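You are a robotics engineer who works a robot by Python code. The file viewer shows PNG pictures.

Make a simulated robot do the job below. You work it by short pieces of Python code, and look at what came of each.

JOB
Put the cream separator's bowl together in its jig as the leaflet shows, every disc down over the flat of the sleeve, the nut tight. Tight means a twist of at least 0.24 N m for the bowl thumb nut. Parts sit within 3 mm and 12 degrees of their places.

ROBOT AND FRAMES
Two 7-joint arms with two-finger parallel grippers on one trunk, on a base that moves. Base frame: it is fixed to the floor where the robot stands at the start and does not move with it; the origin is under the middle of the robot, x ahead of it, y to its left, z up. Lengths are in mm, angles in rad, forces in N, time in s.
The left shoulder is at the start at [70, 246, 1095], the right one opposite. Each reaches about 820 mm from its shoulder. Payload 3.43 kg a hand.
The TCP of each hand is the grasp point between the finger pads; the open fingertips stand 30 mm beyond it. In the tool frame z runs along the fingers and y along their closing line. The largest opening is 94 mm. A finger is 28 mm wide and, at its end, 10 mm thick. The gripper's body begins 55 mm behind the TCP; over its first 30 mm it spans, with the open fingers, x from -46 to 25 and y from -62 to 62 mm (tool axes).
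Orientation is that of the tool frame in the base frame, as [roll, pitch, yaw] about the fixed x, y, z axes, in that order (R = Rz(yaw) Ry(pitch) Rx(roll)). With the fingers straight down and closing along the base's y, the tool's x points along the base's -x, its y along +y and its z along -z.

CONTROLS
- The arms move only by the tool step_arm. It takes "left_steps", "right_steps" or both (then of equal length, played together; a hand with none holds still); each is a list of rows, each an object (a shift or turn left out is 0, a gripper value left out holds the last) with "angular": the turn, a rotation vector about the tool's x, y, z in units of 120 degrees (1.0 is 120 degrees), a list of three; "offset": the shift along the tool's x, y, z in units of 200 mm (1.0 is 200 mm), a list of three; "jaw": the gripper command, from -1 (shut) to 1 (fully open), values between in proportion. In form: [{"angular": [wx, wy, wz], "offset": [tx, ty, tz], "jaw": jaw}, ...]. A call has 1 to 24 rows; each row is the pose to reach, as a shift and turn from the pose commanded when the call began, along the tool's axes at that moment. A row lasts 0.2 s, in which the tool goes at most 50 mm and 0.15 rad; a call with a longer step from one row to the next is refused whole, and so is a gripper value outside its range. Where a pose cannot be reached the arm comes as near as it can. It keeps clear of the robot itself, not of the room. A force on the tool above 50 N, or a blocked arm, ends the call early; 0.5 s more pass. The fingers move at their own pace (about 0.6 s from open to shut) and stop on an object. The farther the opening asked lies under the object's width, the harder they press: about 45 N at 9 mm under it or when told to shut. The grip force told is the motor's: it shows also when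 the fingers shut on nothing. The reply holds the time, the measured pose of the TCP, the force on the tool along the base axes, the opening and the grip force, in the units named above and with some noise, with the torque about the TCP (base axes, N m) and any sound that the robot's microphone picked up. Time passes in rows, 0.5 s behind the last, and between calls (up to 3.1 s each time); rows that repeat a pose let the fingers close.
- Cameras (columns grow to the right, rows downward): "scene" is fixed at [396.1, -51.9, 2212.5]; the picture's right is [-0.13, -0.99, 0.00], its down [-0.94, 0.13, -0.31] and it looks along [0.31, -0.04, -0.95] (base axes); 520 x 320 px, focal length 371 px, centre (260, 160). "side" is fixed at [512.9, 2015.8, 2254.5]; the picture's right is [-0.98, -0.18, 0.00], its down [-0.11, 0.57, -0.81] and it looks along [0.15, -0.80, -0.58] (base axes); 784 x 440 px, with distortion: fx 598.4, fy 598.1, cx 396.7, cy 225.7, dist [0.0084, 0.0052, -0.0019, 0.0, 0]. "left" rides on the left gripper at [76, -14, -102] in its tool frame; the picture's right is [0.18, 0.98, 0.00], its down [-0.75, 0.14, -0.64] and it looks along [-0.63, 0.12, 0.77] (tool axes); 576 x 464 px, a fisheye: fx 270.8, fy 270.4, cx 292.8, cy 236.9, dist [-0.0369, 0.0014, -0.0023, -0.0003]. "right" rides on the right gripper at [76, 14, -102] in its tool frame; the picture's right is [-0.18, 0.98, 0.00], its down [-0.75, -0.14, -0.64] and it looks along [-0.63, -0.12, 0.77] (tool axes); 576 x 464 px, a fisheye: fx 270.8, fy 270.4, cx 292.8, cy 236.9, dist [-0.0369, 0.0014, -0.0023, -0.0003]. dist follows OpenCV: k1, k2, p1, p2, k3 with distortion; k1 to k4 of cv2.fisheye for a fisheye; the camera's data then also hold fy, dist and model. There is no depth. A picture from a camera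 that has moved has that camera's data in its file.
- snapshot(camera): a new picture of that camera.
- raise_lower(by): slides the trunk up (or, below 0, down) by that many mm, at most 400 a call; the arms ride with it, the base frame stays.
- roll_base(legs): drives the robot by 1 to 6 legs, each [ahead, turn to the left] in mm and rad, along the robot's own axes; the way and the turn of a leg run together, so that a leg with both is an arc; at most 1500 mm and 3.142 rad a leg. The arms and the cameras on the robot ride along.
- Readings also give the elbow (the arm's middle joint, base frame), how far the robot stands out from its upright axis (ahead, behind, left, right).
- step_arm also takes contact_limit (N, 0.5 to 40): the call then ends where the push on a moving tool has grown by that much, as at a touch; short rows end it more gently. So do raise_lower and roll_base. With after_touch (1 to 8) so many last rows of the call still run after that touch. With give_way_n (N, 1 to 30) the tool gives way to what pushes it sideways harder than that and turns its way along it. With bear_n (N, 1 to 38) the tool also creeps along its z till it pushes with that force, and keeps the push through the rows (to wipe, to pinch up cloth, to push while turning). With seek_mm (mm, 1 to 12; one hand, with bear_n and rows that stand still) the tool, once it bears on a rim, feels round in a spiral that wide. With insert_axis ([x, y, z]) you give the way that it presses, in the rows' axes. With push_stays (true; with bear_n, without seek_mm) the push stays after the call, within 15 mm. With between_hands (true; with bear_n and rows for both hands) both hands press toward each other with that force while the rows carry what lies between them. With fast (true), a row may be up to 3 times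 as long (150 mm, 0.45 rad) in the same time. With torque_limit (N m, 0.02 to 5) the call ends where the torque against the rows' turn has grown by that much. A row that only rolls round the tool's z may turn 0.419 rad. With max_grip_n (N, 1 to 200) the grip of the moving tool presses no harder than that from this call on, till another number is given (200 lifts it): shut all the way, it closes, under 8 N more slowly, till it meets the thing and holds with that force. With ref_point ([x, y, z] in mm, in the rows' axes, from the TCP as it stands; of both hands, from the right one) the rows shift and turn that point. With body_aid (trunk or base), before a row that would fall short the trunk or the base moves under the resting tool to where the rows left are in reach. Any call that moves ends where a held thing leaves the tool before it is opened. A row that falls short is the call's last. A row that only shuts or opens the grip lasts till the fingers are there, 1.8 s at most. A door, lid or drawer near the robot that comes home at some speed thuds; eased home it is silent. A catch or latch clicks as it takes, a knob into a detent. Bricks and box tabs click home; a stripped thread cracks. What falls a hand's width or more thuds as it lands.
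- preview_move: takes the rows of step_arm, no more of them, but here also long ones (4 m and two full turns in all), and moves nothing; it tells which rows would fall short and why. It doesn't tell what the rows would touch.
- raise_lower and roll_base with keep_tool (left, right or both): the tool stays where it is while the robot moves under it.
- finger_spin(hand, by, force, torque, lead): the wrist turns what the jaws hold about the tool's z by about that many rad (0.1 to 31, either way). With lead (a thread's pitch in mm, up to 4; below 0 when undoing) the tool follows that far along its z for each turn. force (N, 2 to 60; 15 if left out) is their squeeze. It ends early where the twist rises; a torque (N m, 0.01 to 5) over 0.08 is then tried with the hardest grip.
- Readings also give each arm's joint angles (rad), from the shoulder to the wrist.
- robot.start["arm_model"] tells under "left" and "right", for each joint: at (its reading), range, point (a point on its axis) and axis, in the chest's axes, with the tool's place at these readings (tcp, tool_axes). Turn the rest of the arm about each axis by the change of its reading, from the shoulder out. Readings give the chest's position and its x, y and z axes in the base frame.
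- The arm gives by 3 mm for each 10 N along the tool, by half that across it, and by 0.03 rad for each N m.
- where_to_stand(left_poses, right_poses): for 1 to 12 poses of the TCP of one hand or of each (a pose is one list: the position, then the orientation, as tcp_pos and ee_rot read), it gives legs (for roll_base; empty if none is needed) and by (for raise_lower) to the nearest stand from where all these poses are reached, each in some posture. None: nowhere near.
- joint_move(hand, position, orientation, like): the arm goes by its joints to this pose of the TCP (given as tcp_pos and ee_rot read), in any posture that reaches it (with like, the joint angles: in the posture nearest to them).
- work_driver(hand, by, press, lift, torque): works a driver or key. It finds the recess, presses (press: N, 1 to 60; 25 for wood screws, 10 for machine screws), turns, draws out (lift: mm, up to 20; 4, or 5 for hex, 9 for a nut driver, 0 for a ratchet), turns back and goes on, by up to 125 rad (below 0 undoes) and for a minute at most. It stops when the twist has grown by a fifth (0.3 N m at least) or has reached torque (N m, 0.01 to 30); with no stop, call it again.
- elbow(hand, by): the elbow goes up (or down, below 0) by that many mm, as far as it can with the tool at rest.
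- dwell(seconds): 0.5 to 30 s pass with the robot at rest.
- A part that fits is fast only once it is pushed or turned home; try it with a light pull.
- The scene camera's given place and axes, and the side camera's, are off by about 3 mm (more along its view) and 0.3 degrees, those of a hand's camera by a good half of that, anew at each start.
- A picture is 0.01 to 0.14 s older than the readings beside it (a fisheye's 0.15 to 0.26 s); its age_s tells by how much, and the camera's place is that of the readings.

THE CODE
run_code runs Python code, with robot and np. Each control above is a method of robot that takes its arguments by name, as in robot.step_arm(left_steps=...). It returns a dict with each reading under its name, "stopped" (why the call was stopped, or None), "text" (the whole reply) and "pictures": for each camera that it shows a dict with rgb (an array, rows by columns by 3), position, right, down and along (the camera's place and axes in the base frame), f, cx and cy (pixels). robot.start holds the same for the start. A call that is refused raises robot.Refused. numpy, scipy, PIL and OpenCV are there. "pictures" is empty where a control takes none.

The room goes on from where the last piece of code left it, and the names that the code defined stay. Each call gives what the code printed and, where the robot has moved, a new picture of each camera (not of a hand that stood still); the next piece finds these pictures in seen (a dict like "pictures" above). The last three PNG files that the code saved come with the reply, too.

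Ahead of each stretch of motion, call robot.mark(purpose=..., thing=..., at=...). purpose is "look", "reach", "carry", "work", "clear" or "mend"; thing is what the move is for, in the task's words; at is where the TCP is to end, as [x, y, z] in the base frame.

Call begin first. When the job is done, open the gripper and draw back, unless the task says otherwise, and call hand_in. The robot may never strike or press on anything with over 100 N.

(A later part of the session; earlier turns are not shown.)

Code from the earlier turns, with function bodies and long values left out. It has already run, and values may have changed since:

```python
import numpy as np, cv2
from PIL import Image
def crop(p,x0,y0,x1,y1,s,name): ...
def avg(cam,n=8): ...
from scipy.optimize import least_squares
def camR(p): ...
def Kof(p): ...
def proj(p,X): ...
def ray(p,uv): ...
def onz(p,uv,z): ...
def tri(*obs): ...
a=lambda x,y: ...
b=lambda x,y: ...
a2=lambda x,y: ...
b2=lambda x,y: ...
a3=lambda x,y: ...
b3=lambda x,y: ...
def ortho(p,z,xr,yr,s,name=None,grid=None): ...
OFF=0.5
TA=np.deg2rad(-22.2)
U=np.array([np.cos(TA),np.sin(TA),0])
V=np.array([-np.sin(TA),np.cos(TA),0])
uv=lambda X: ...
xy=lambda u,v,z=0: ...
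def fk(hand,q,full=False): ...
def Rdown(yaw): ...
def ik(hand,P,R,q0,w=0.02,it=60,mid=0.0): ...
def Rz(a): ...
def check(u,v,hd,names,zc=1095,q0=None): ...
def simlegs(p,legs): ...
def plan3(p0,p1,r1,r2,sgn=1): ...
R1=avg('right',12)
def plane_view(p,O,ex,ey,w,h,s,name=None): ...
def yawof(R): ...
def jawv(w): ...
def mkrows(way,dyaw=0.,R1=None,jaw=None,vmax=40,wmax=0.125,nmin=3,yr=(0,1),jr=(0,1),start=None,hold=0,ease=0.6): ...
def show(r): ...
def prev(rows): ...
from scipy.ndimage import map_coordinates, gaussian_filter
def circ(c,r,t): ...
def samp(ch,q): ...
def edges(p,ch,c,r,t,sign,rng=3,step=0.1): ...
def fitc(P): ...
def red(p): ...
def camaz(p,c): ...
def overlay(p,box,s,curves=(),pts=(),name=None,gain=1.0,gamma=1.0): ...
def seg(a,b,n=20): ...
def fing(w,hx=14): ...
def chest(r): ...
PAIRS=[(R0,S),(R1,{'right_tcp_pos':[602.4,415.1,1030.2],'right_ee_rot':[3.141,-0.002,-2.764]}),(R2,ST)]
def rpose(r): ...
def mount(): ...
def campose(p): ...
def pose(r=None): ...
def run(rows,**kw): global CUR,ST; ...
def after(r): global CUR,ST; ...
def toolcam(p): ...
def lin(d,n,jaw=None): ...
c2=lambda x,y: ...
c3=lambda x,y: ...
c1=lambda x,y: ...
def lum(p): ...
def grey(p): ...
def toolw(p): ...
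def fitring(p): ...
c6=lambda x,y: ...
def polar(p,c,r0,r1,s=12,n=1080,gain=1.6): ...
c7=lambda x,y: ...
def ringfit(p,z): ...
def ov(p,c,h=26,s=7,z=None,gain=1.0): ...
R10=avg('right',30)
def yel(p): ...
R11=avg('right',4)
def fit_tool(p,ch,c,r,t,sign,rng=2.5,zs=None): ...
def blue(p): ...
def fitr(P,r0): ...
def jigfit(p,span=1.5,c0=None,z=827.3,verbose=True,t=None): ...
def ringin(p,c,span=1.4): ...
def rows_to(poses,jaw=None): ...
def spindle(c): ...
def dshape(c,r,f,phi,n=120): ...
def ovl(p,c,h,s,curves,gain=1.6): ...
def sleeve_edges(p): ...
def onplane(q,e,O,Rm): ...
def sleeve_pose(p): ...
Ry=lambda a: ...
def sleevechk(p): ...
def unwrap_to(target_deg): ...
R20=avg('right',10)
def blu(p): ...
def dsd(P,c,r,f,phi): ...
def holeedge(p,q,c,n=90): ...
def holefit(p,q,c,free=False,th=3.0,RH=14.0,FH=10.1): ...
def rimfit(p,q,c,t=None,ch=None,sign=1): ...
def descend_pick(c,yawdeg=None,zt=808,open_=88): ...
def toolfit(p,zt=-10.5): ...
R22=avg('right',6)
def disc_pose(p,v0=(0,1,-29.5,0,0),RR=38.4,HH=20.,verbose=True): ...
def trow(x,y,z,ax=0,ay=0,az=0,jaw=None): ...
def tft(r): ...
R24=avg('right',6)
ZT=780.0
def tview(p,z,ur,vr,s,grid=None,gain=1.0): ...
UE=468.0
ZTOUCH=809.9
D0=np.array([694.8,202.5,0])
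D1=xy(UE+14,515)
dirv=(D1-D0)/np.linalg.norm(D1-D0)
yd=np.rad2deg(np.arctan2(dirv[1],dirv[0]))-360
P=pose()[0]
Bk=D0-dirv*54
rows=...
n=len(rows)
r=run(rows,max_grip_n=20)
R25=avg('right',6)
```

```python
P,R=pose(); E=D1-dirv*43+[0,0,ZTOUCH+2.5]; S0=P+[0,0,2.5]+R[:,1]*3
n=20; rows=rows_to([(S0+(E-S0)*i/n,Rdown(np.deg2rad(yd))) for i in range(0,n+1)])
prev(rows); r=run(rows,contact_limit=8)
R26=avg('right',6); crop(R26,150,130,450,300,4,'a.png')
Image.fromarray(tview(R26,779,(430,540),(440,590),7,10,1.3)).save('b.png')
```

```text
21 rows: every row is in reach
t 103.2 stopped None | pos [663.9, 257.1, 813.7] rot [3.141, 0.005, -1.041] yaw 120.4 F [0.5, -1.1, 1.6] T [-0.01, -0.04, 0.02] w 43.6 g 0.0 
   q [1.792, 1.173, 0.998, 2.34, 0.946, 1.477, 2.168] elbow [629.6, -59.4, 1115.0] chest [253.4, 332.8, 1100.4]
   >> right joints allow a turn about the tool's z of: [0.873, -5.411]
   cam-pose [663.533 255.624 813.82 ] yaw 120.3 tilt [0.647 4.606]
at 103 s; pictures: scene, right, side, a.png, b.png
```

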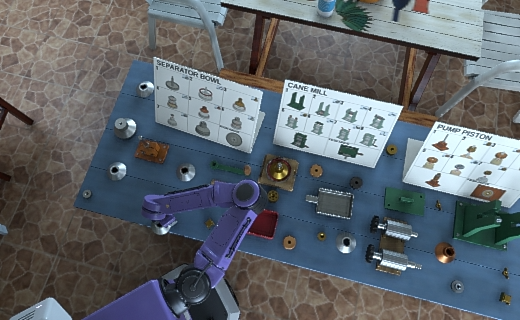

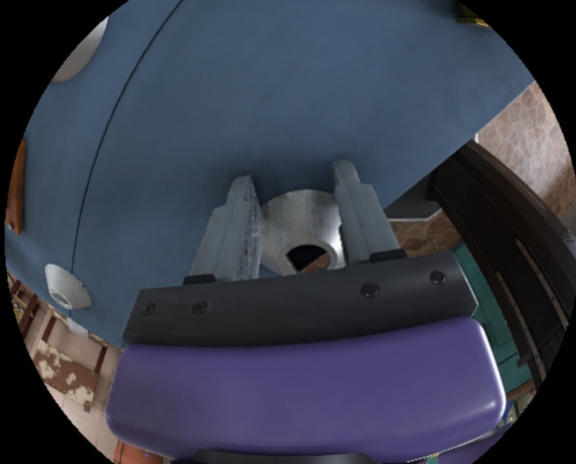

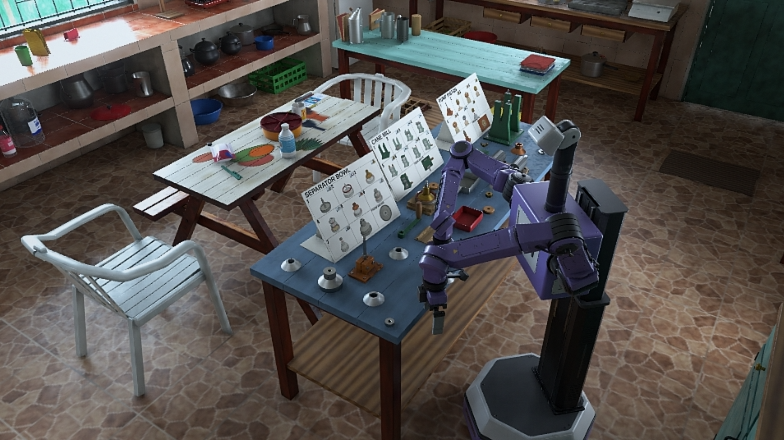

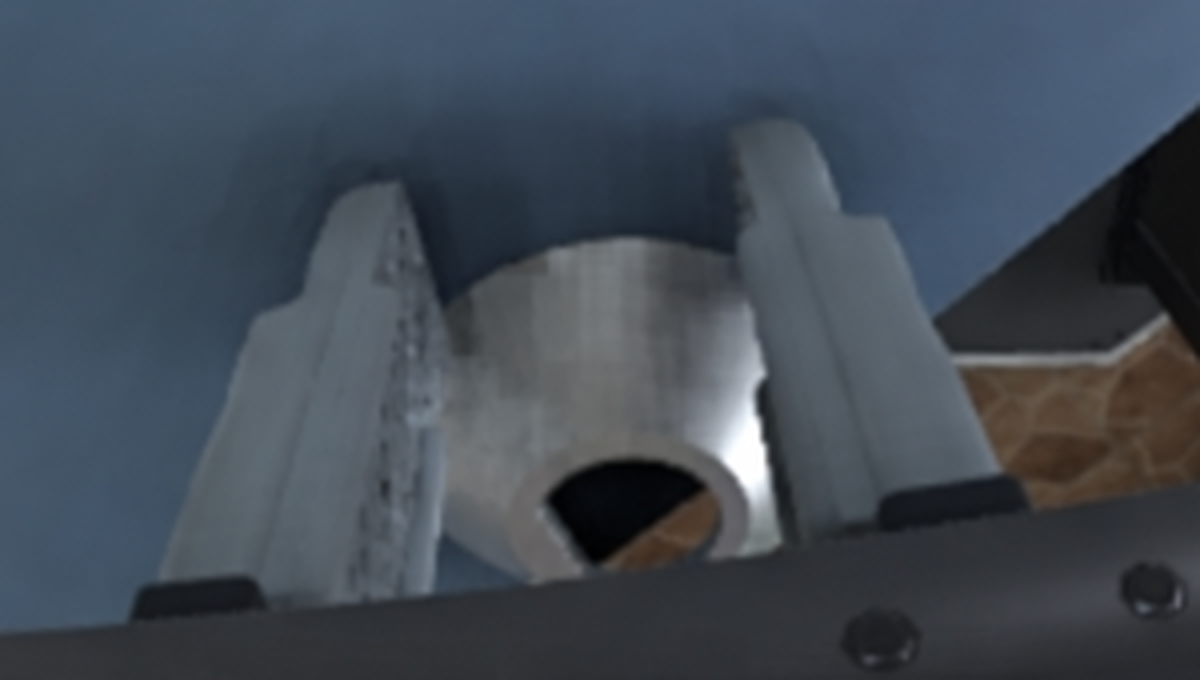

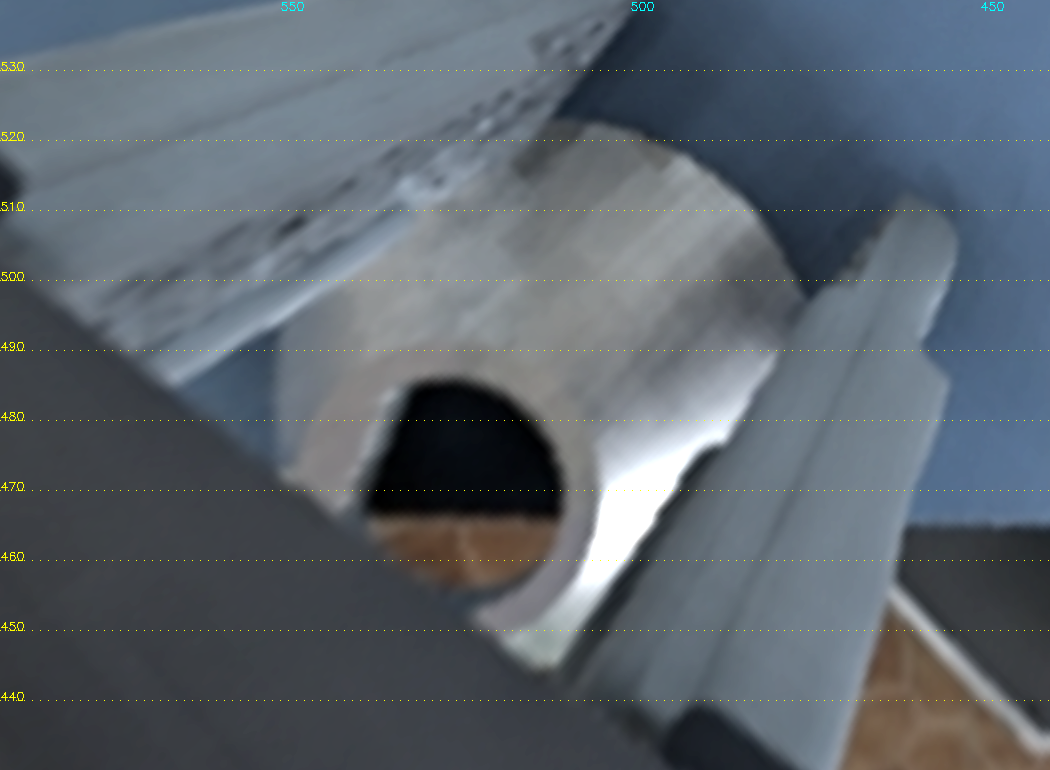

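```python
def edgefit(p,vs,u0=467,z=780,N=U,T=V,rng=7):
    ds=np.arange(-rng,rng,0.1); B=blu(p); out=[]
    for v in vs:
        val=samp(B,proj(p,(u0+ds)[:,None]*N+v*T+[0,0,z])); g=np.gradient(gaussian_filter(val,3)); out.append(u0+ds[np.argmax(g)])
    return np.array(out)
def arcfit(p,c,span,z=780,az=None,rng=(5,2)):
    c=np.array([c[0],c[1],z]); t=(camaz(p,c) if az is None else az)+np.linspace(-span,span,40)
    for rg in rng:
        e,g,_=edges(p,blu(p),c,38.4,t,1,rg); Q=onz(p,e[g>0.4*np.median(g)],z)
        s=least_squares(lambda w:np.hypot(Q[:,0]-w[0],Q[:,1]-w[1])-38.5,c[:2],loss='soft_l1',f_scale=0.2); c[:2]=s.x
    return c,np.median(abs(s.fun))
c,res=arcfit(R26,xy(484.5,513.5),0.5); ue=edgefit(R26,np.arange(400,455,6)); print(uv(c),res,ue)
a0=uv(c)[0]-np.median(ue); print('a',a0)
L=(a0-7.5)/abs(dirv@U); print(L)
assert 10<L<18
P,R=pose(); r=run(rows_to([(P+dirv*L*g,R) for g in (0.2,0.45,0.7,0.88,1)]),contact_limit=8)
R27=avg('right',6); c,res=arcfit(R27,c+dirv*L,0.5); ue=edgefit(R27,np.arange(410,465,6)); print(uv(c),res,ue,'a',uv(c)[0]-np.median(ue))
Image.fromarray(tview(R27,780,(430,540),(440,590),7,10,1.3)).save('b.png')
```

```text
[485.287 510.834 780.   ] 0.1499864527151189 [463.7 464.1 464.1 463.8 464.4 464.4 464.5 464.4 465.3 464.7]
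a 20.887191721230465
16.867633981098464
t 104.7 stopped None | pos [654.4, 271.9, 812.4] rot [3.141, 0.005, -1.041] yaw 120.4 F [0.7, -0.3, -0.6] T [-0.04, 0.0, 0.01] w 43.6 g 0.1 
   q [1.777, 1.114, 1.016, 2.346, 0.949, 1.471, 2.232] elbow [639.5, -45.2, 1114.6] chest [253.4, 332.8, 1100.4]
   >> right joints allow a turn about the tool's z of: [0.873, -5.411]
   cam-pose [653.702 270.806 812.768] yaw 120.5 tilt [-0.234  4.939]
[470.755 520.922 780.   ] 0.09384380367536949 [465.  465.1 465.2 465.3 465.6 465.5 465.5 465.6 465.4 465.9] a 5.3049947599386655
at 105 s; pictures: scene, right, side, b.png
```

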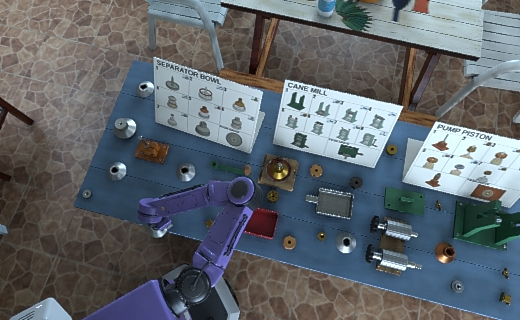

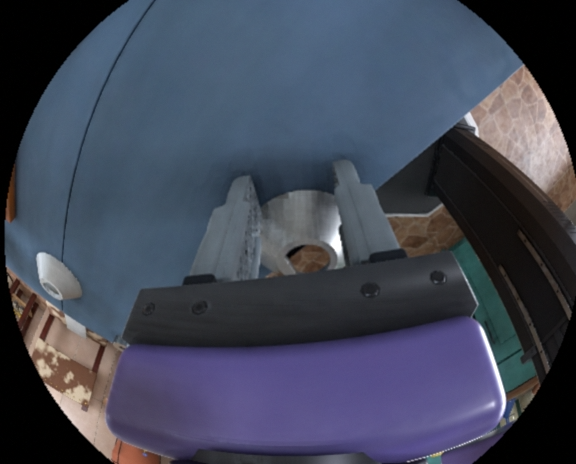

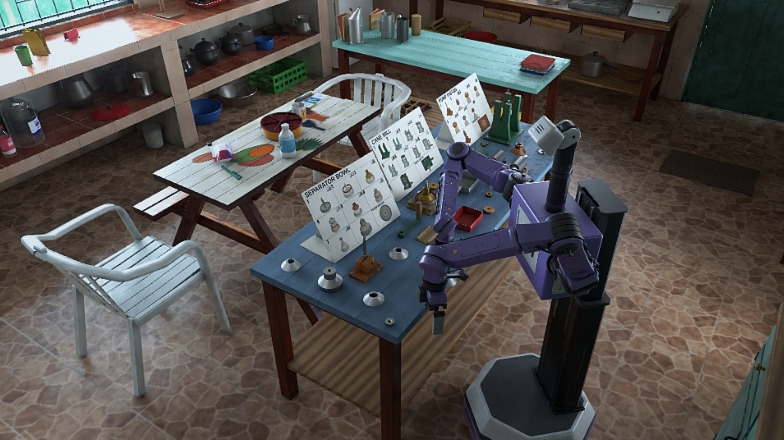

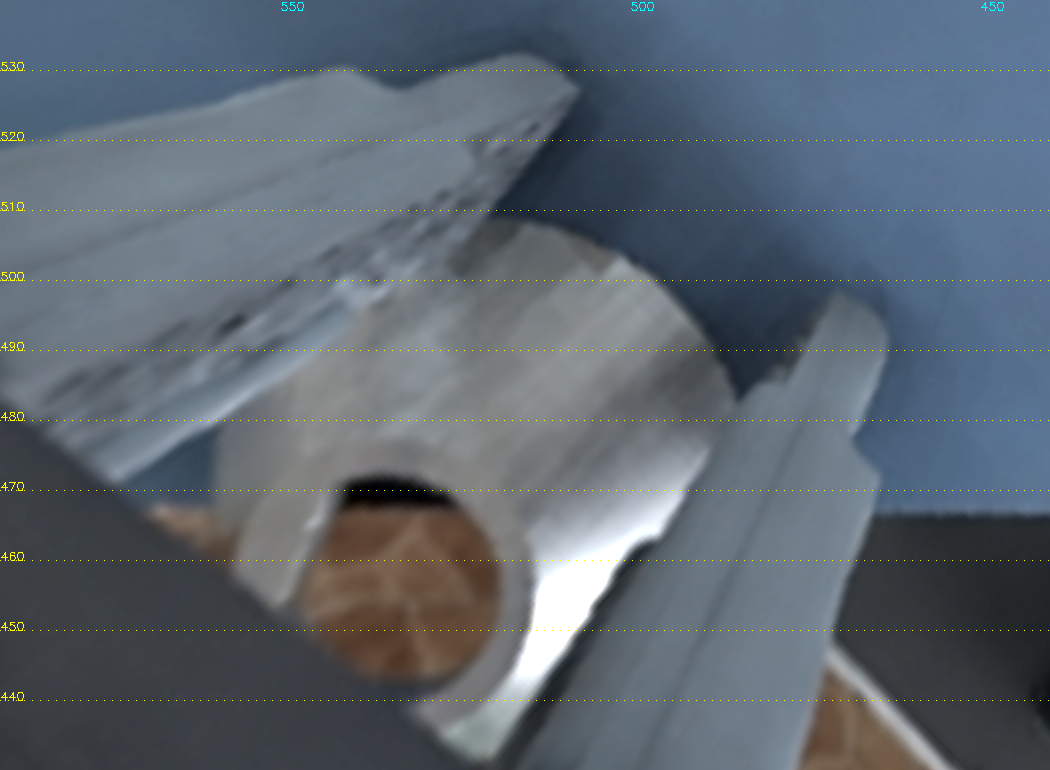

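```python
P,R=pose(); r=run(rows_to([(P-dirv*d,R) for d in (1.5,3.2,5)]))
R28=avg('right',6); c,res=arcfit(R28,c,0.5); print(uv(c),res)
Image.fromarray(np.hstack([tview(p,780,(430,530),(470,580),7,10,1.3) for p in (R27,R28)])).save('b.png')
```

```text
t 105.6 stopped None | pos [655.8, 268.1, 812.5] rot [3.14, 0.007, -1.042] yaw 120.3 F [0.4, 0.0, -0.1] T [-0.01, -0.01, 0.0] w 43.6 g 0.1 
   q [1.778, 1.126, 1.011, 2.344, 0.948, 1.47, 2.22] elbow [639.3, -46.2, 1116.0] chest [253.5, 332.7, 1100.4]
   >> right joints allow a turn about the tool's z of: [0.873, -5.411]
   cam-pose [656.022 268.426 811.649] yaw 120.3 tilt [-1.313  5.648]
[471.93 521.1  780.  ] 0.10777496378620555
at 106 s; pictures: scene, right, side, b.png
```

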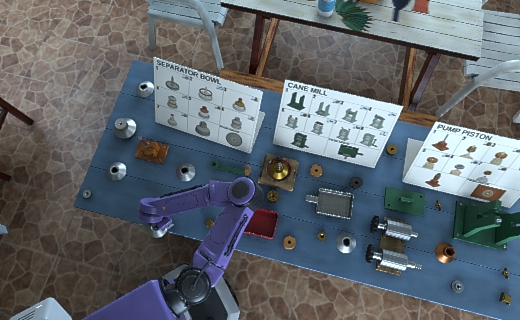

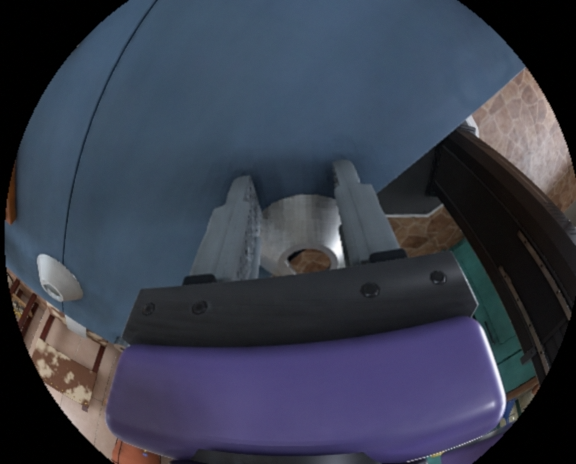

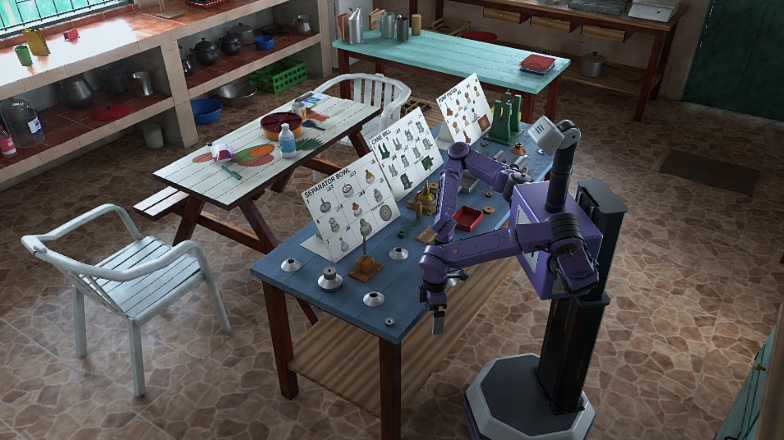

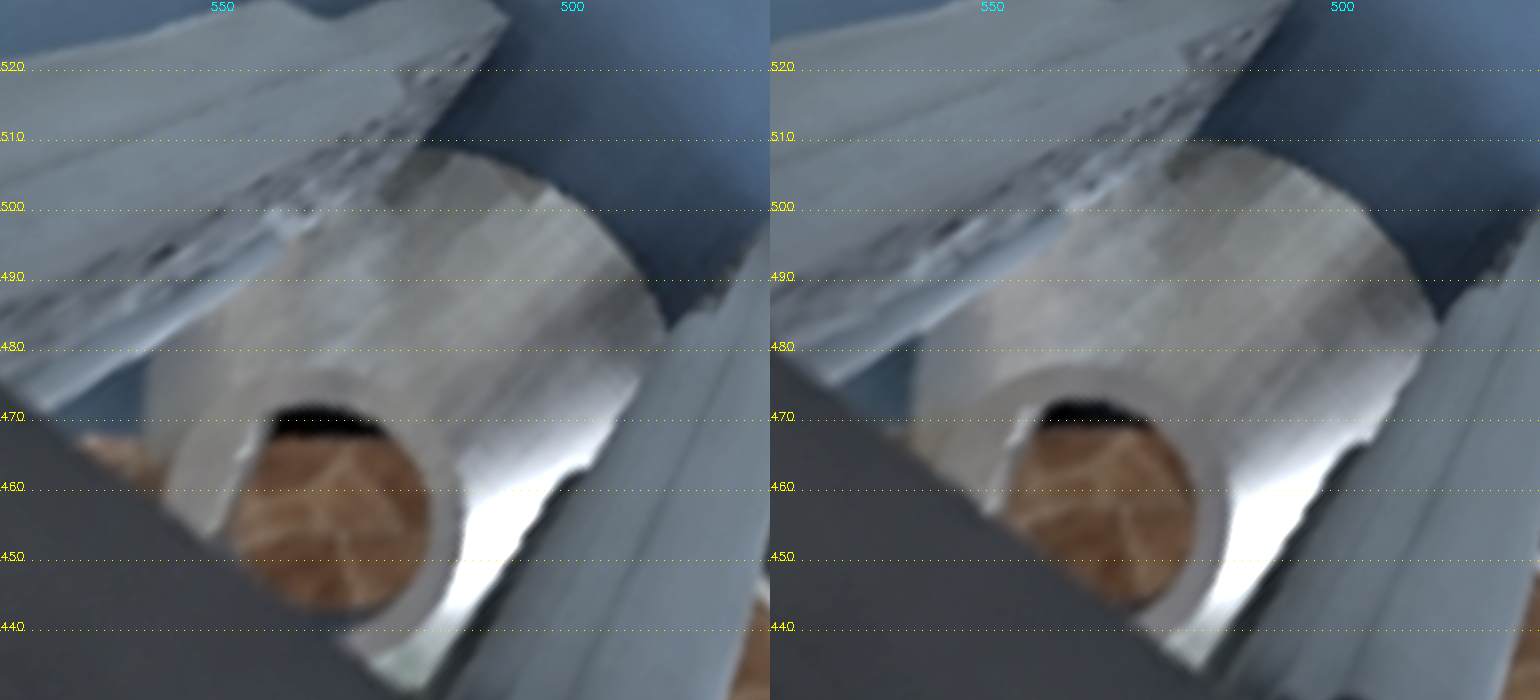

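```python
YE=np.rad2deg(TA)-180
P=pose()[0]; G=xy(452,521.5)
rows=mkrows([P-dirv*3+[0,0,18],(P+G)/2*[1,1,0]+[0,0,838],G+[0,0,828],G+[0,0,816]],unwrap_to(YE),jaw=92,vmax=11,yr=(0.15,0.8),jr=(0.1,0.5))
prev(rows); r=run(rows); YAWNOW=YE
R29=avg('right',6); crop(R29,190,80,410,290,5,'a.png')
v=disc_pose(R29,(-19,1,-36,0,0))
Image.fromarray(tview(R29,780,(420,530),(440,600),7,10,1.3)).save('b.png')
```

```text
12 rows: every row is in reach
t 108.5 stopped None | pos [617.5, 313.3, 817.7] rot [3.139, -0.005, -0.389] yaw 157.7 F [0.2, -0.5, -0.9] T [0.03, 0.03, 0.01] w 91.8 g 0.0 
   q [1.808, 0.906, 1.011, 2.375, 0.984, 1.438, 1.813] elbow [671.2, 2.8, 1132.2] chest [253.5, 332.8, 1100.4]
   >> right joints allow a turn about the tool's z of: [2.443, -5.061]
   cam-pose [617.141 312.521 818.806] yaw 157.8 tilt [ 4.767 -1.991]
rim centre [-18.201   0.261 -40.299] tilt mrad [-59.134 -31.936] flat 110.5 res 0.61
at 108 s; pictures: scene, right, side, a.png, b.png
```

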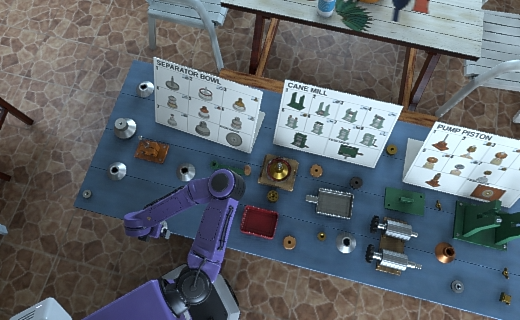

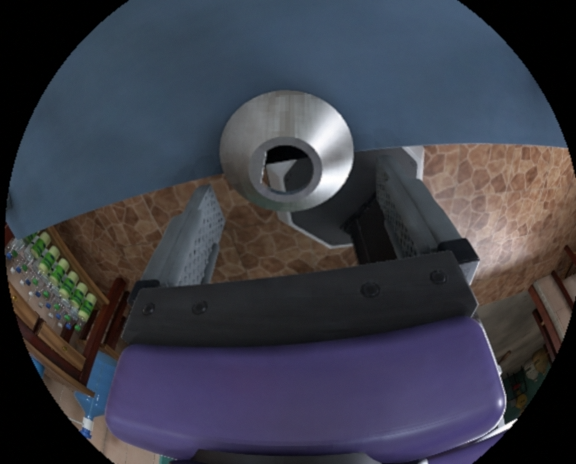

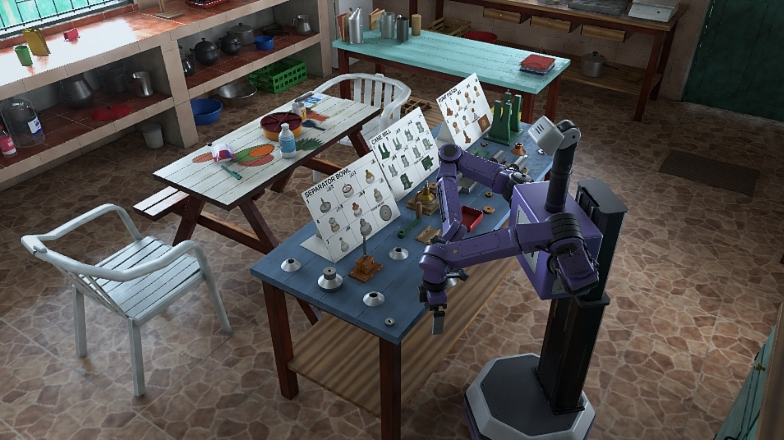

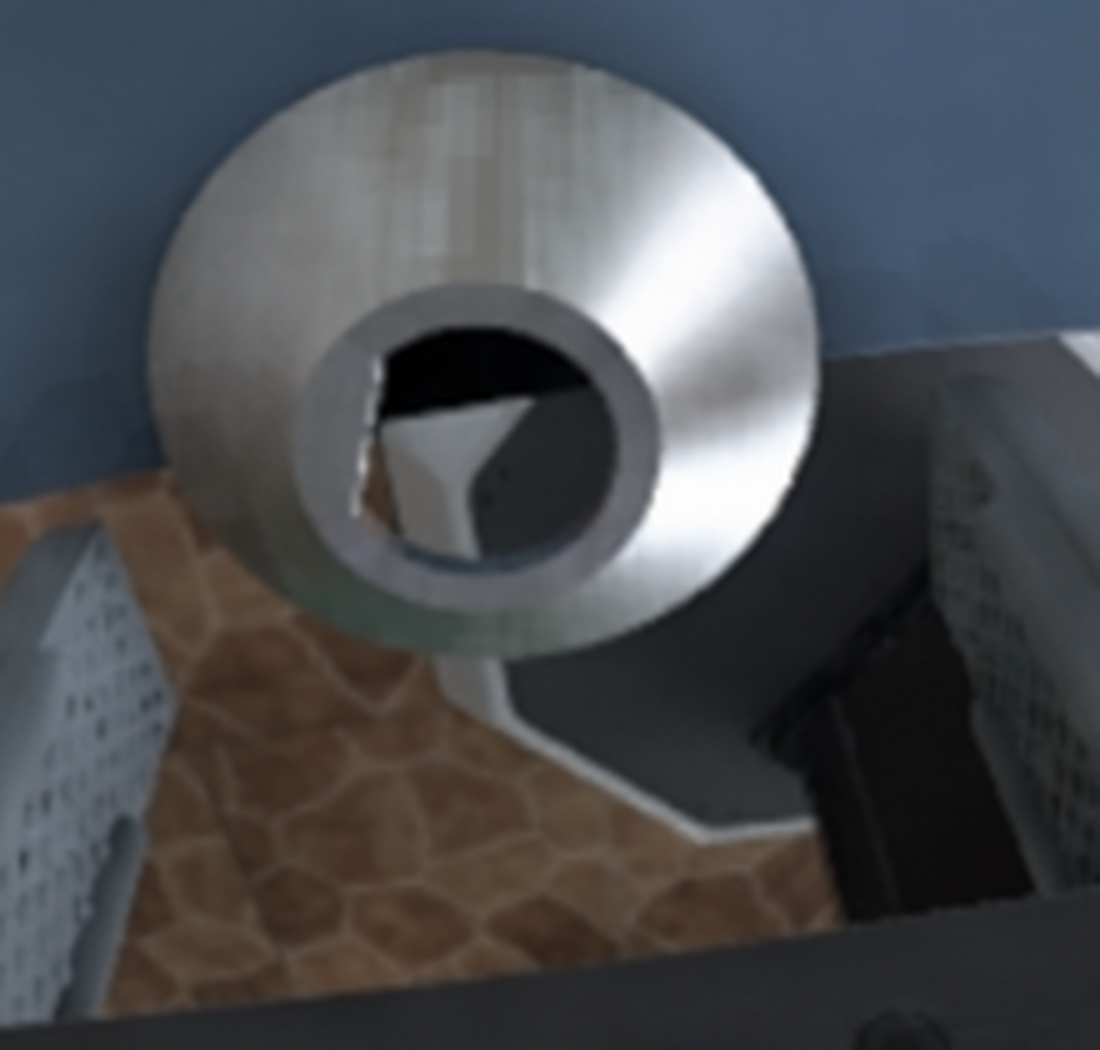

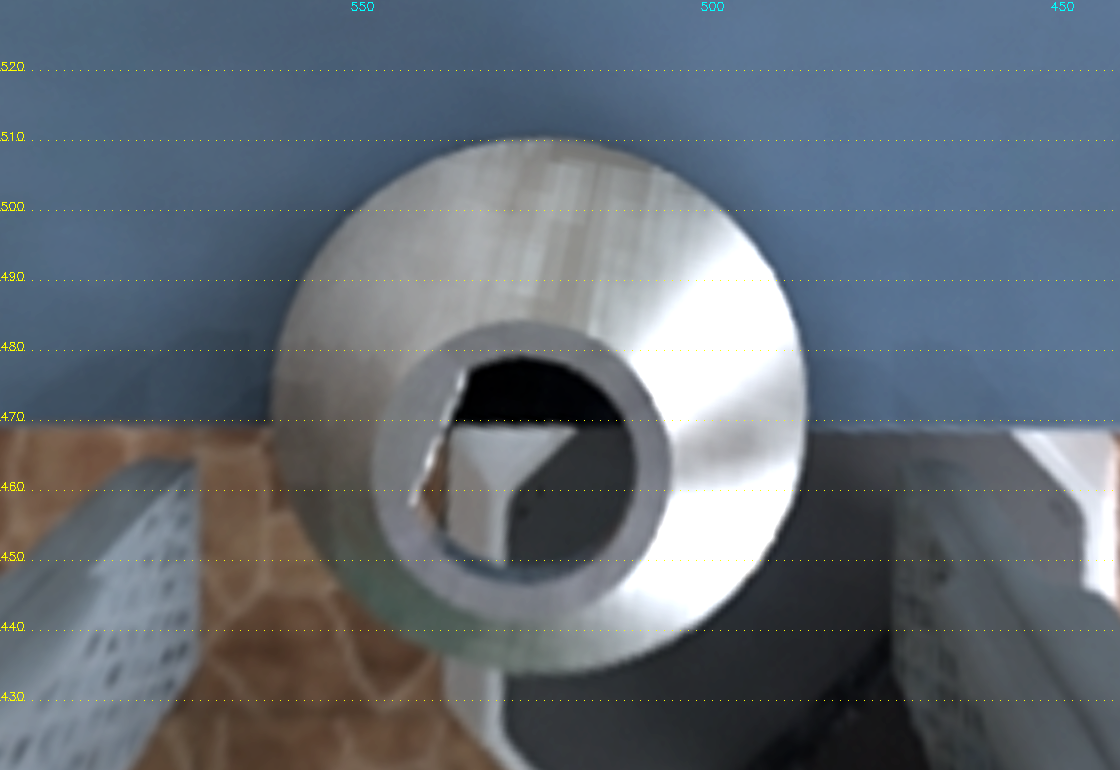

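```python
P,R=pose(); G=xy(452.5,525.6); Rg=Rdown(np.deg2rad(YE))
r=run(rows_to([(G+[0,0,z],Rg) for z in (817,814,811.5,809.8,808,806.3)],jaw=88),contact_limit=3)
def discrim(p,c0,z,t=None):
    q=toolw(p); c=np.array([c0[0],c0[1],z]); L=lum(p); t=np.r_[np.pi+np.linspace(-1.3,1.3,50),np.linspace(-0.9,0.9,25)] if t is None else t
    im=p['rgb'].astype(float)
    for rg in (4,1.5):
        cand=[edges(q,ch,c,38.4,t,0,rg) for ch in (L,blu(p)*1.5)]
        k=cand[0][1]>=cand[1][1]*0.5; e=np.where(k[:,None],cand[0][0],cand[1][0]); f=fitc(onz(q,e,z)); c[:2]=f[0][:2]
    return f,e
R30=avg('right',4); print(discrim(R30,(-19,1),-26)[0])
if not r['stopped']:
    r=run([{'jaw':jawv(50)}]*2,max_grip_n=16); R31=avg('right',6); print(discrim(R31,(-19,1),-26)[0]); crop(R31,190,80,410,290,5,'a.png')
```

```text
t 110.1 stopped stopped in row 6 (right hand): the force on the tool changed by as much as was asked; the commanded pose now lies on the row's line, as far along as the tool got | pos [619.0, 316.6, 810.8] rot [3.141, 0.003, -0.388] yaw 157.8 F [0.2, -0.3, 1.8] T [0.01, -0.04, 0.04] w 87.9 g 0.1 
   q [1.784, 0.89, 1.009, 2.353, 0.981, 1.417, 1.82] elbow [672.5, 10.1, 1128.6] chest [253.4, 332.7, 1100.4]
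   >> right joints allow a turn about the tool's z of: [2.443, -5.061]
   >> stopped in row 6 (right hand): the force on the tool changed by as much as was asked; the commanded pose now lies on the row's line, as far along as the tool got
   cam-pose [618.353 314.442 810.553] yaw 157.9 tilt [-0.936 -0.207]
(array([-20.182,   3.193,  37.517]), np.float64(0.057772660399685094))
at 110 s; pictures: scene, right, side
```

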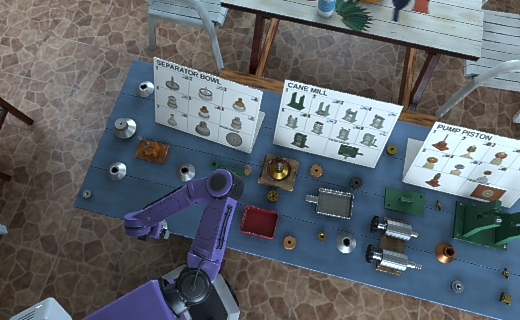

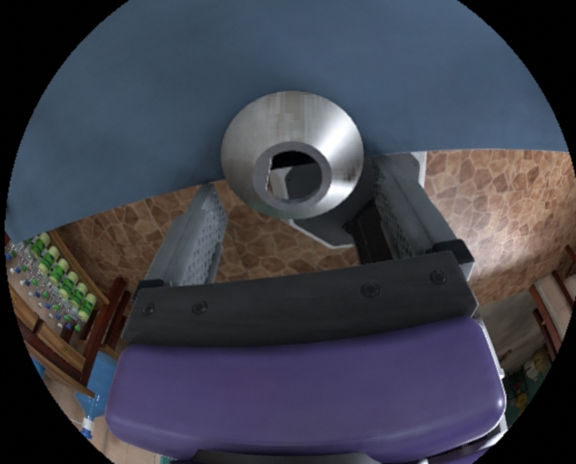

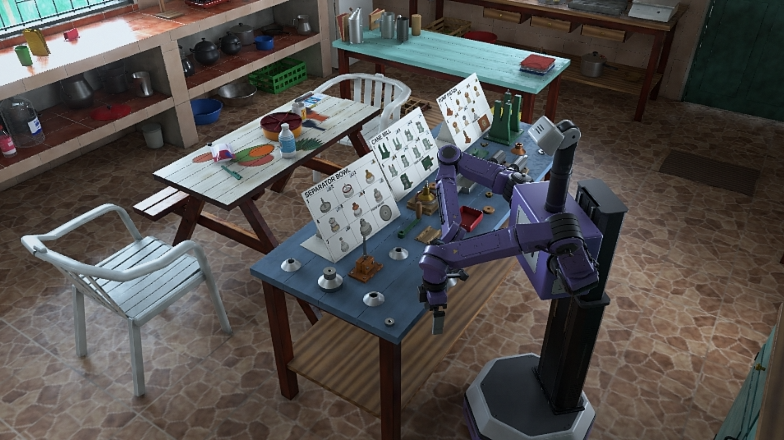

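```python
Image.fromarray(tview(R30,780.5,(440,490),(455,595),10,5,1.5)).save('b.png')
r=run([trow(-1.2,1,-0.5),trow(-2.2,1.8,-0.3),trow(-2.2,1.8,0.8),trow(-2.2,1.8,2.2),trow(-2.2,1.8,3.5),trow(-2.2,1.8,4.3)],contact_limit=3.5)
R30=avg('right',4); print(discrim(R30,(-19,1),-26)[0]); Image.fromarray(tview(R30,780.5,(440,490),(455,595),10,5,1.5)).save('c.png')
```

```text
t 111.7 stopped None | pos [615.8, 315.0, 803.7] rot [3.139, 0.003, -0.388] yaw 157.8 F [-0.5, -0.5, 0.8] T [0.01, 0.01, -0.02] w 87.9 g 0.0 
   q [1.772, 0.887, 0.998, 2.358, 0.962, 1.408, 1.838] elbow [674.2, 14.1, 1125.2] chest [253.5, 332.8, 1100.4]
   >> right joints allow a turn about the tool's z of: [2.443, -5.061]
   cam-pose [612.413 313.959 805.073] yaw 157.8 tilt [-3.898 -2.001]
(array([-21.94,   0.18,  38.6 ]), np.float64(0.06312324729366736))
at 112 s; pictures: scene, right, side, b.png, c.png
```

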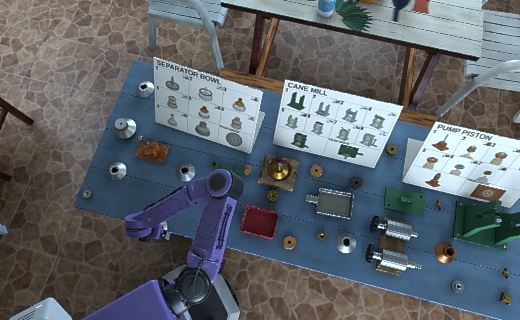

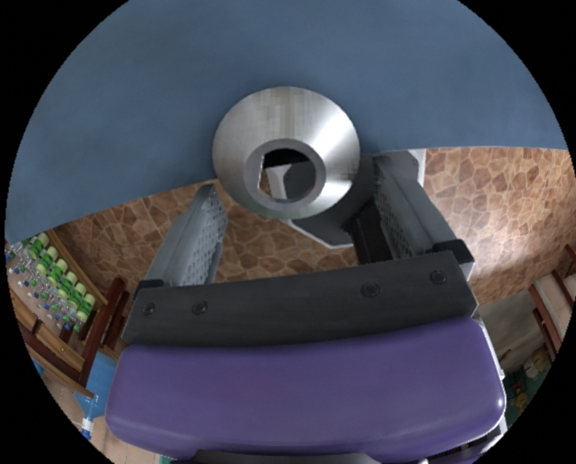

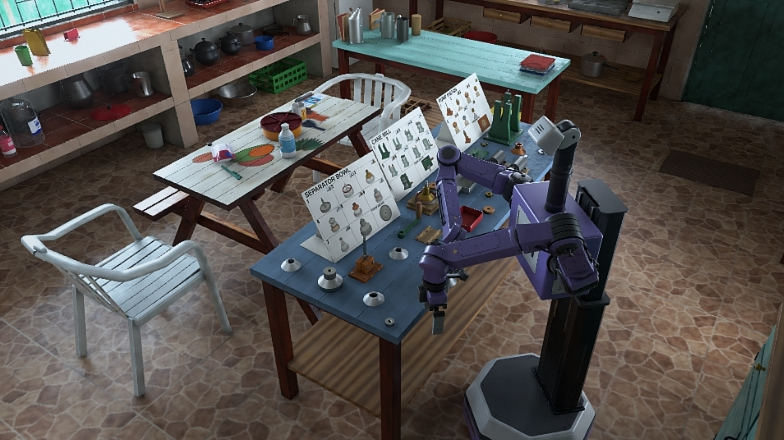

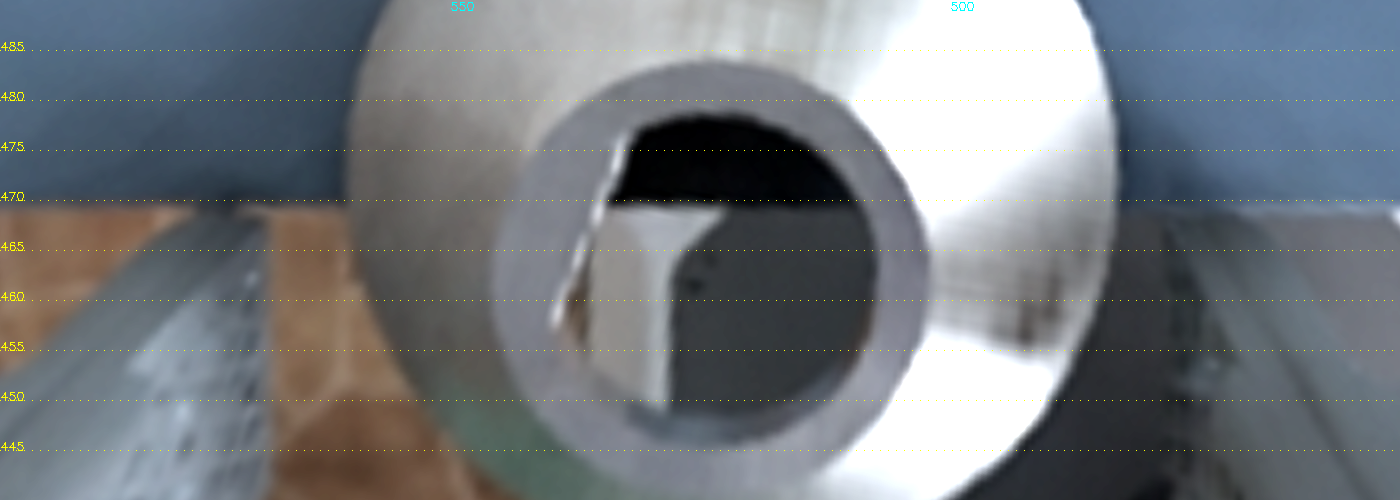

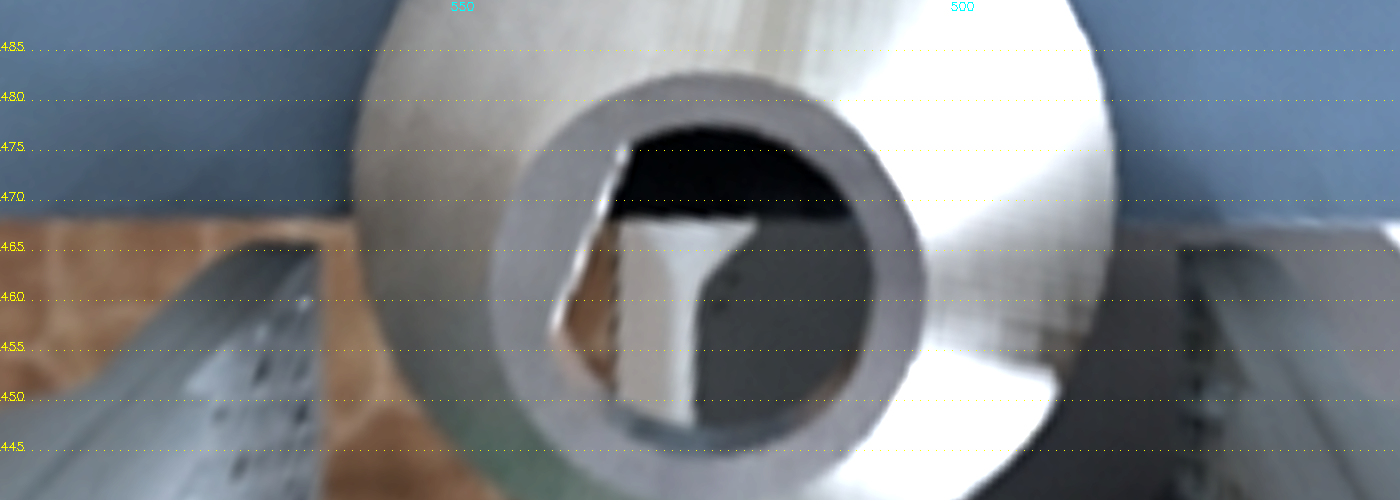

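```python
r=run([trow(1.2,-0.4,0,jaw=86),trow(2.3,-0.8,0,jaw=84),trow(3.0,-0.8,0,jaw=84),trow(3.0,-0.8,0,jaw=50),trow(3.0,-0.8,0,jaw=50)],max_grip_n=15)
print('tool F,T',tft(r))
R31=avg('right',6); print(discrim(R31,(-19,1),-25.5)[0]); crop(R31,190,80,410,290,5,'a.png')
```

```text
t 113.6 stopped None | pos [617.5, 313.6, 805.8] rot [3.135, 0.008, -0.393] yaw 157.5 F [-1.9, 1.5, -0.7] T [0.02, 0.07, -0.03] w 75.0 g 12.6 
   q [1.773, 0.892, 1.0, 2.351, 0.974, 1.408, 1.826] elbow [673.6, 10.1, 1124.8] chest [253.0, 332.9, 1100.4]
   >> right joints allow a turn about the tool's z of: [2.443, -5.061]
   cam-pose [615.955 314.433 805.606] yaw 157.7 tilt [-6.583 -3.043]
tool F,T (array([-2.324, -0.669,  0.708]), array([-0.008, -0.073,  0.03 ]))
(array([-19.823,   2.088,  38.585]), np.float64(0.05195657387086783))
at 114 s; pictures: scene, right, side, a.png
```

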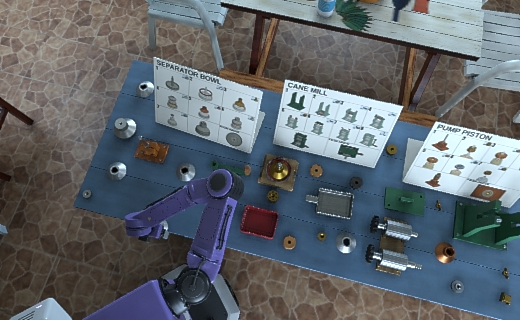

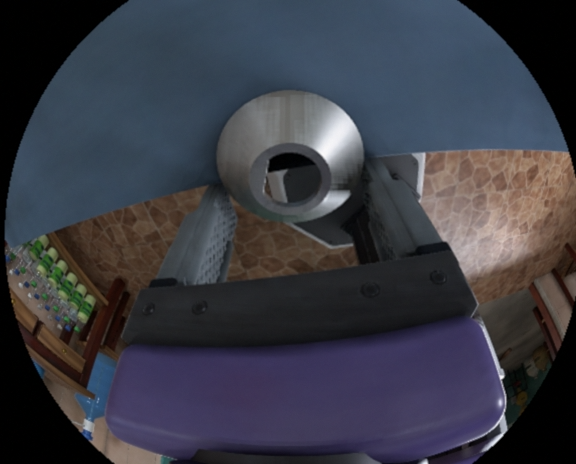

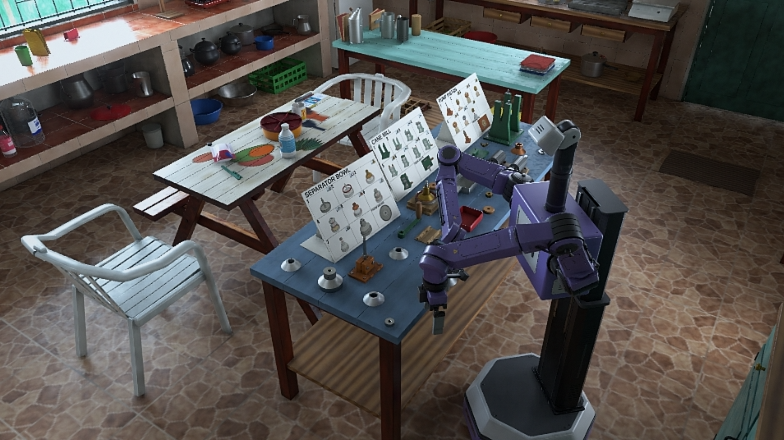

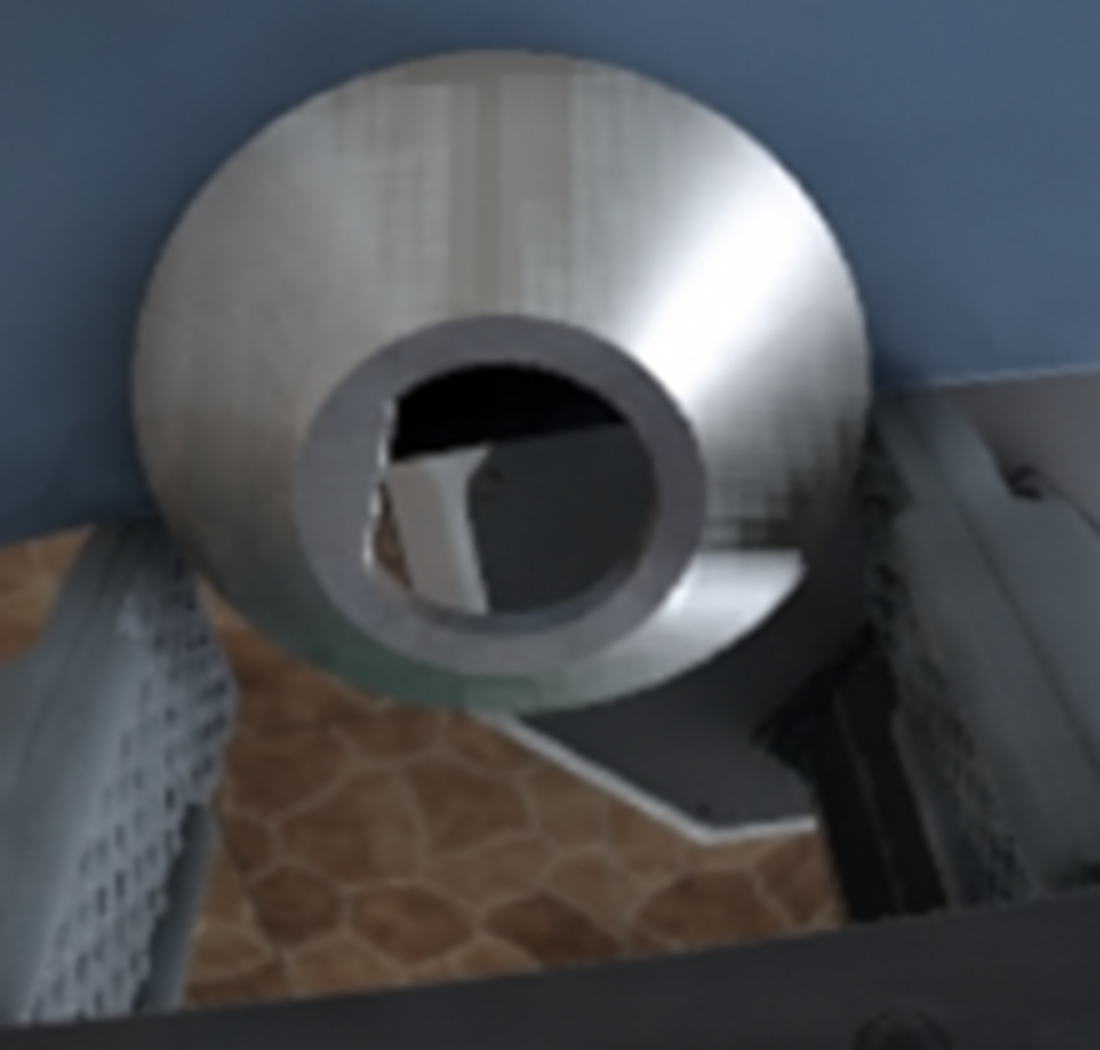

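```python
robot.mark(purpose='carry',thing='first disc',at=[784,-186,860])
r=run([trow(-0.6,0,-2),trow(-0.6,0,-5),trow(0,0,-9),trow(6,0,-13),trow(18,2,-16),trow(32,5,-19),trow(44,9,-22),trow(50,12,-24)])
R32=avg('right',6); print(discrim(R32,(-19,1),-25.5)[0]); crop(R32,190,80,410,290,5,'a.png')
```

```text
t 115.8 stopped None | pos [659.7, 282.8, 828.3] rot [3.138, 0.002, -0.389] yaw 157.7 F [0.3, 0.0, 0.1] T [0.0, 0.0, -0.02] w 75.0 g 13.0 
   q [1.881, 1.045, 0.969, 2.323, 1.04, 1.454, 1.599] elbow [649.3, -31.6, 1133.3] chest [253.5, 332.8, 1100.4]
   >> right joints allow a turn about the tool's z of: [1.571, -4.712]
   cam-pose [659.152 283.445 830.19 ] yaw 157.8 tilt [-1.088 -1.942]
(array([-19.85 ,   2.094,  38.612]), np.float64(0.06741287951986408))
at 116 s; pictures: scene, right, side, a.png
```

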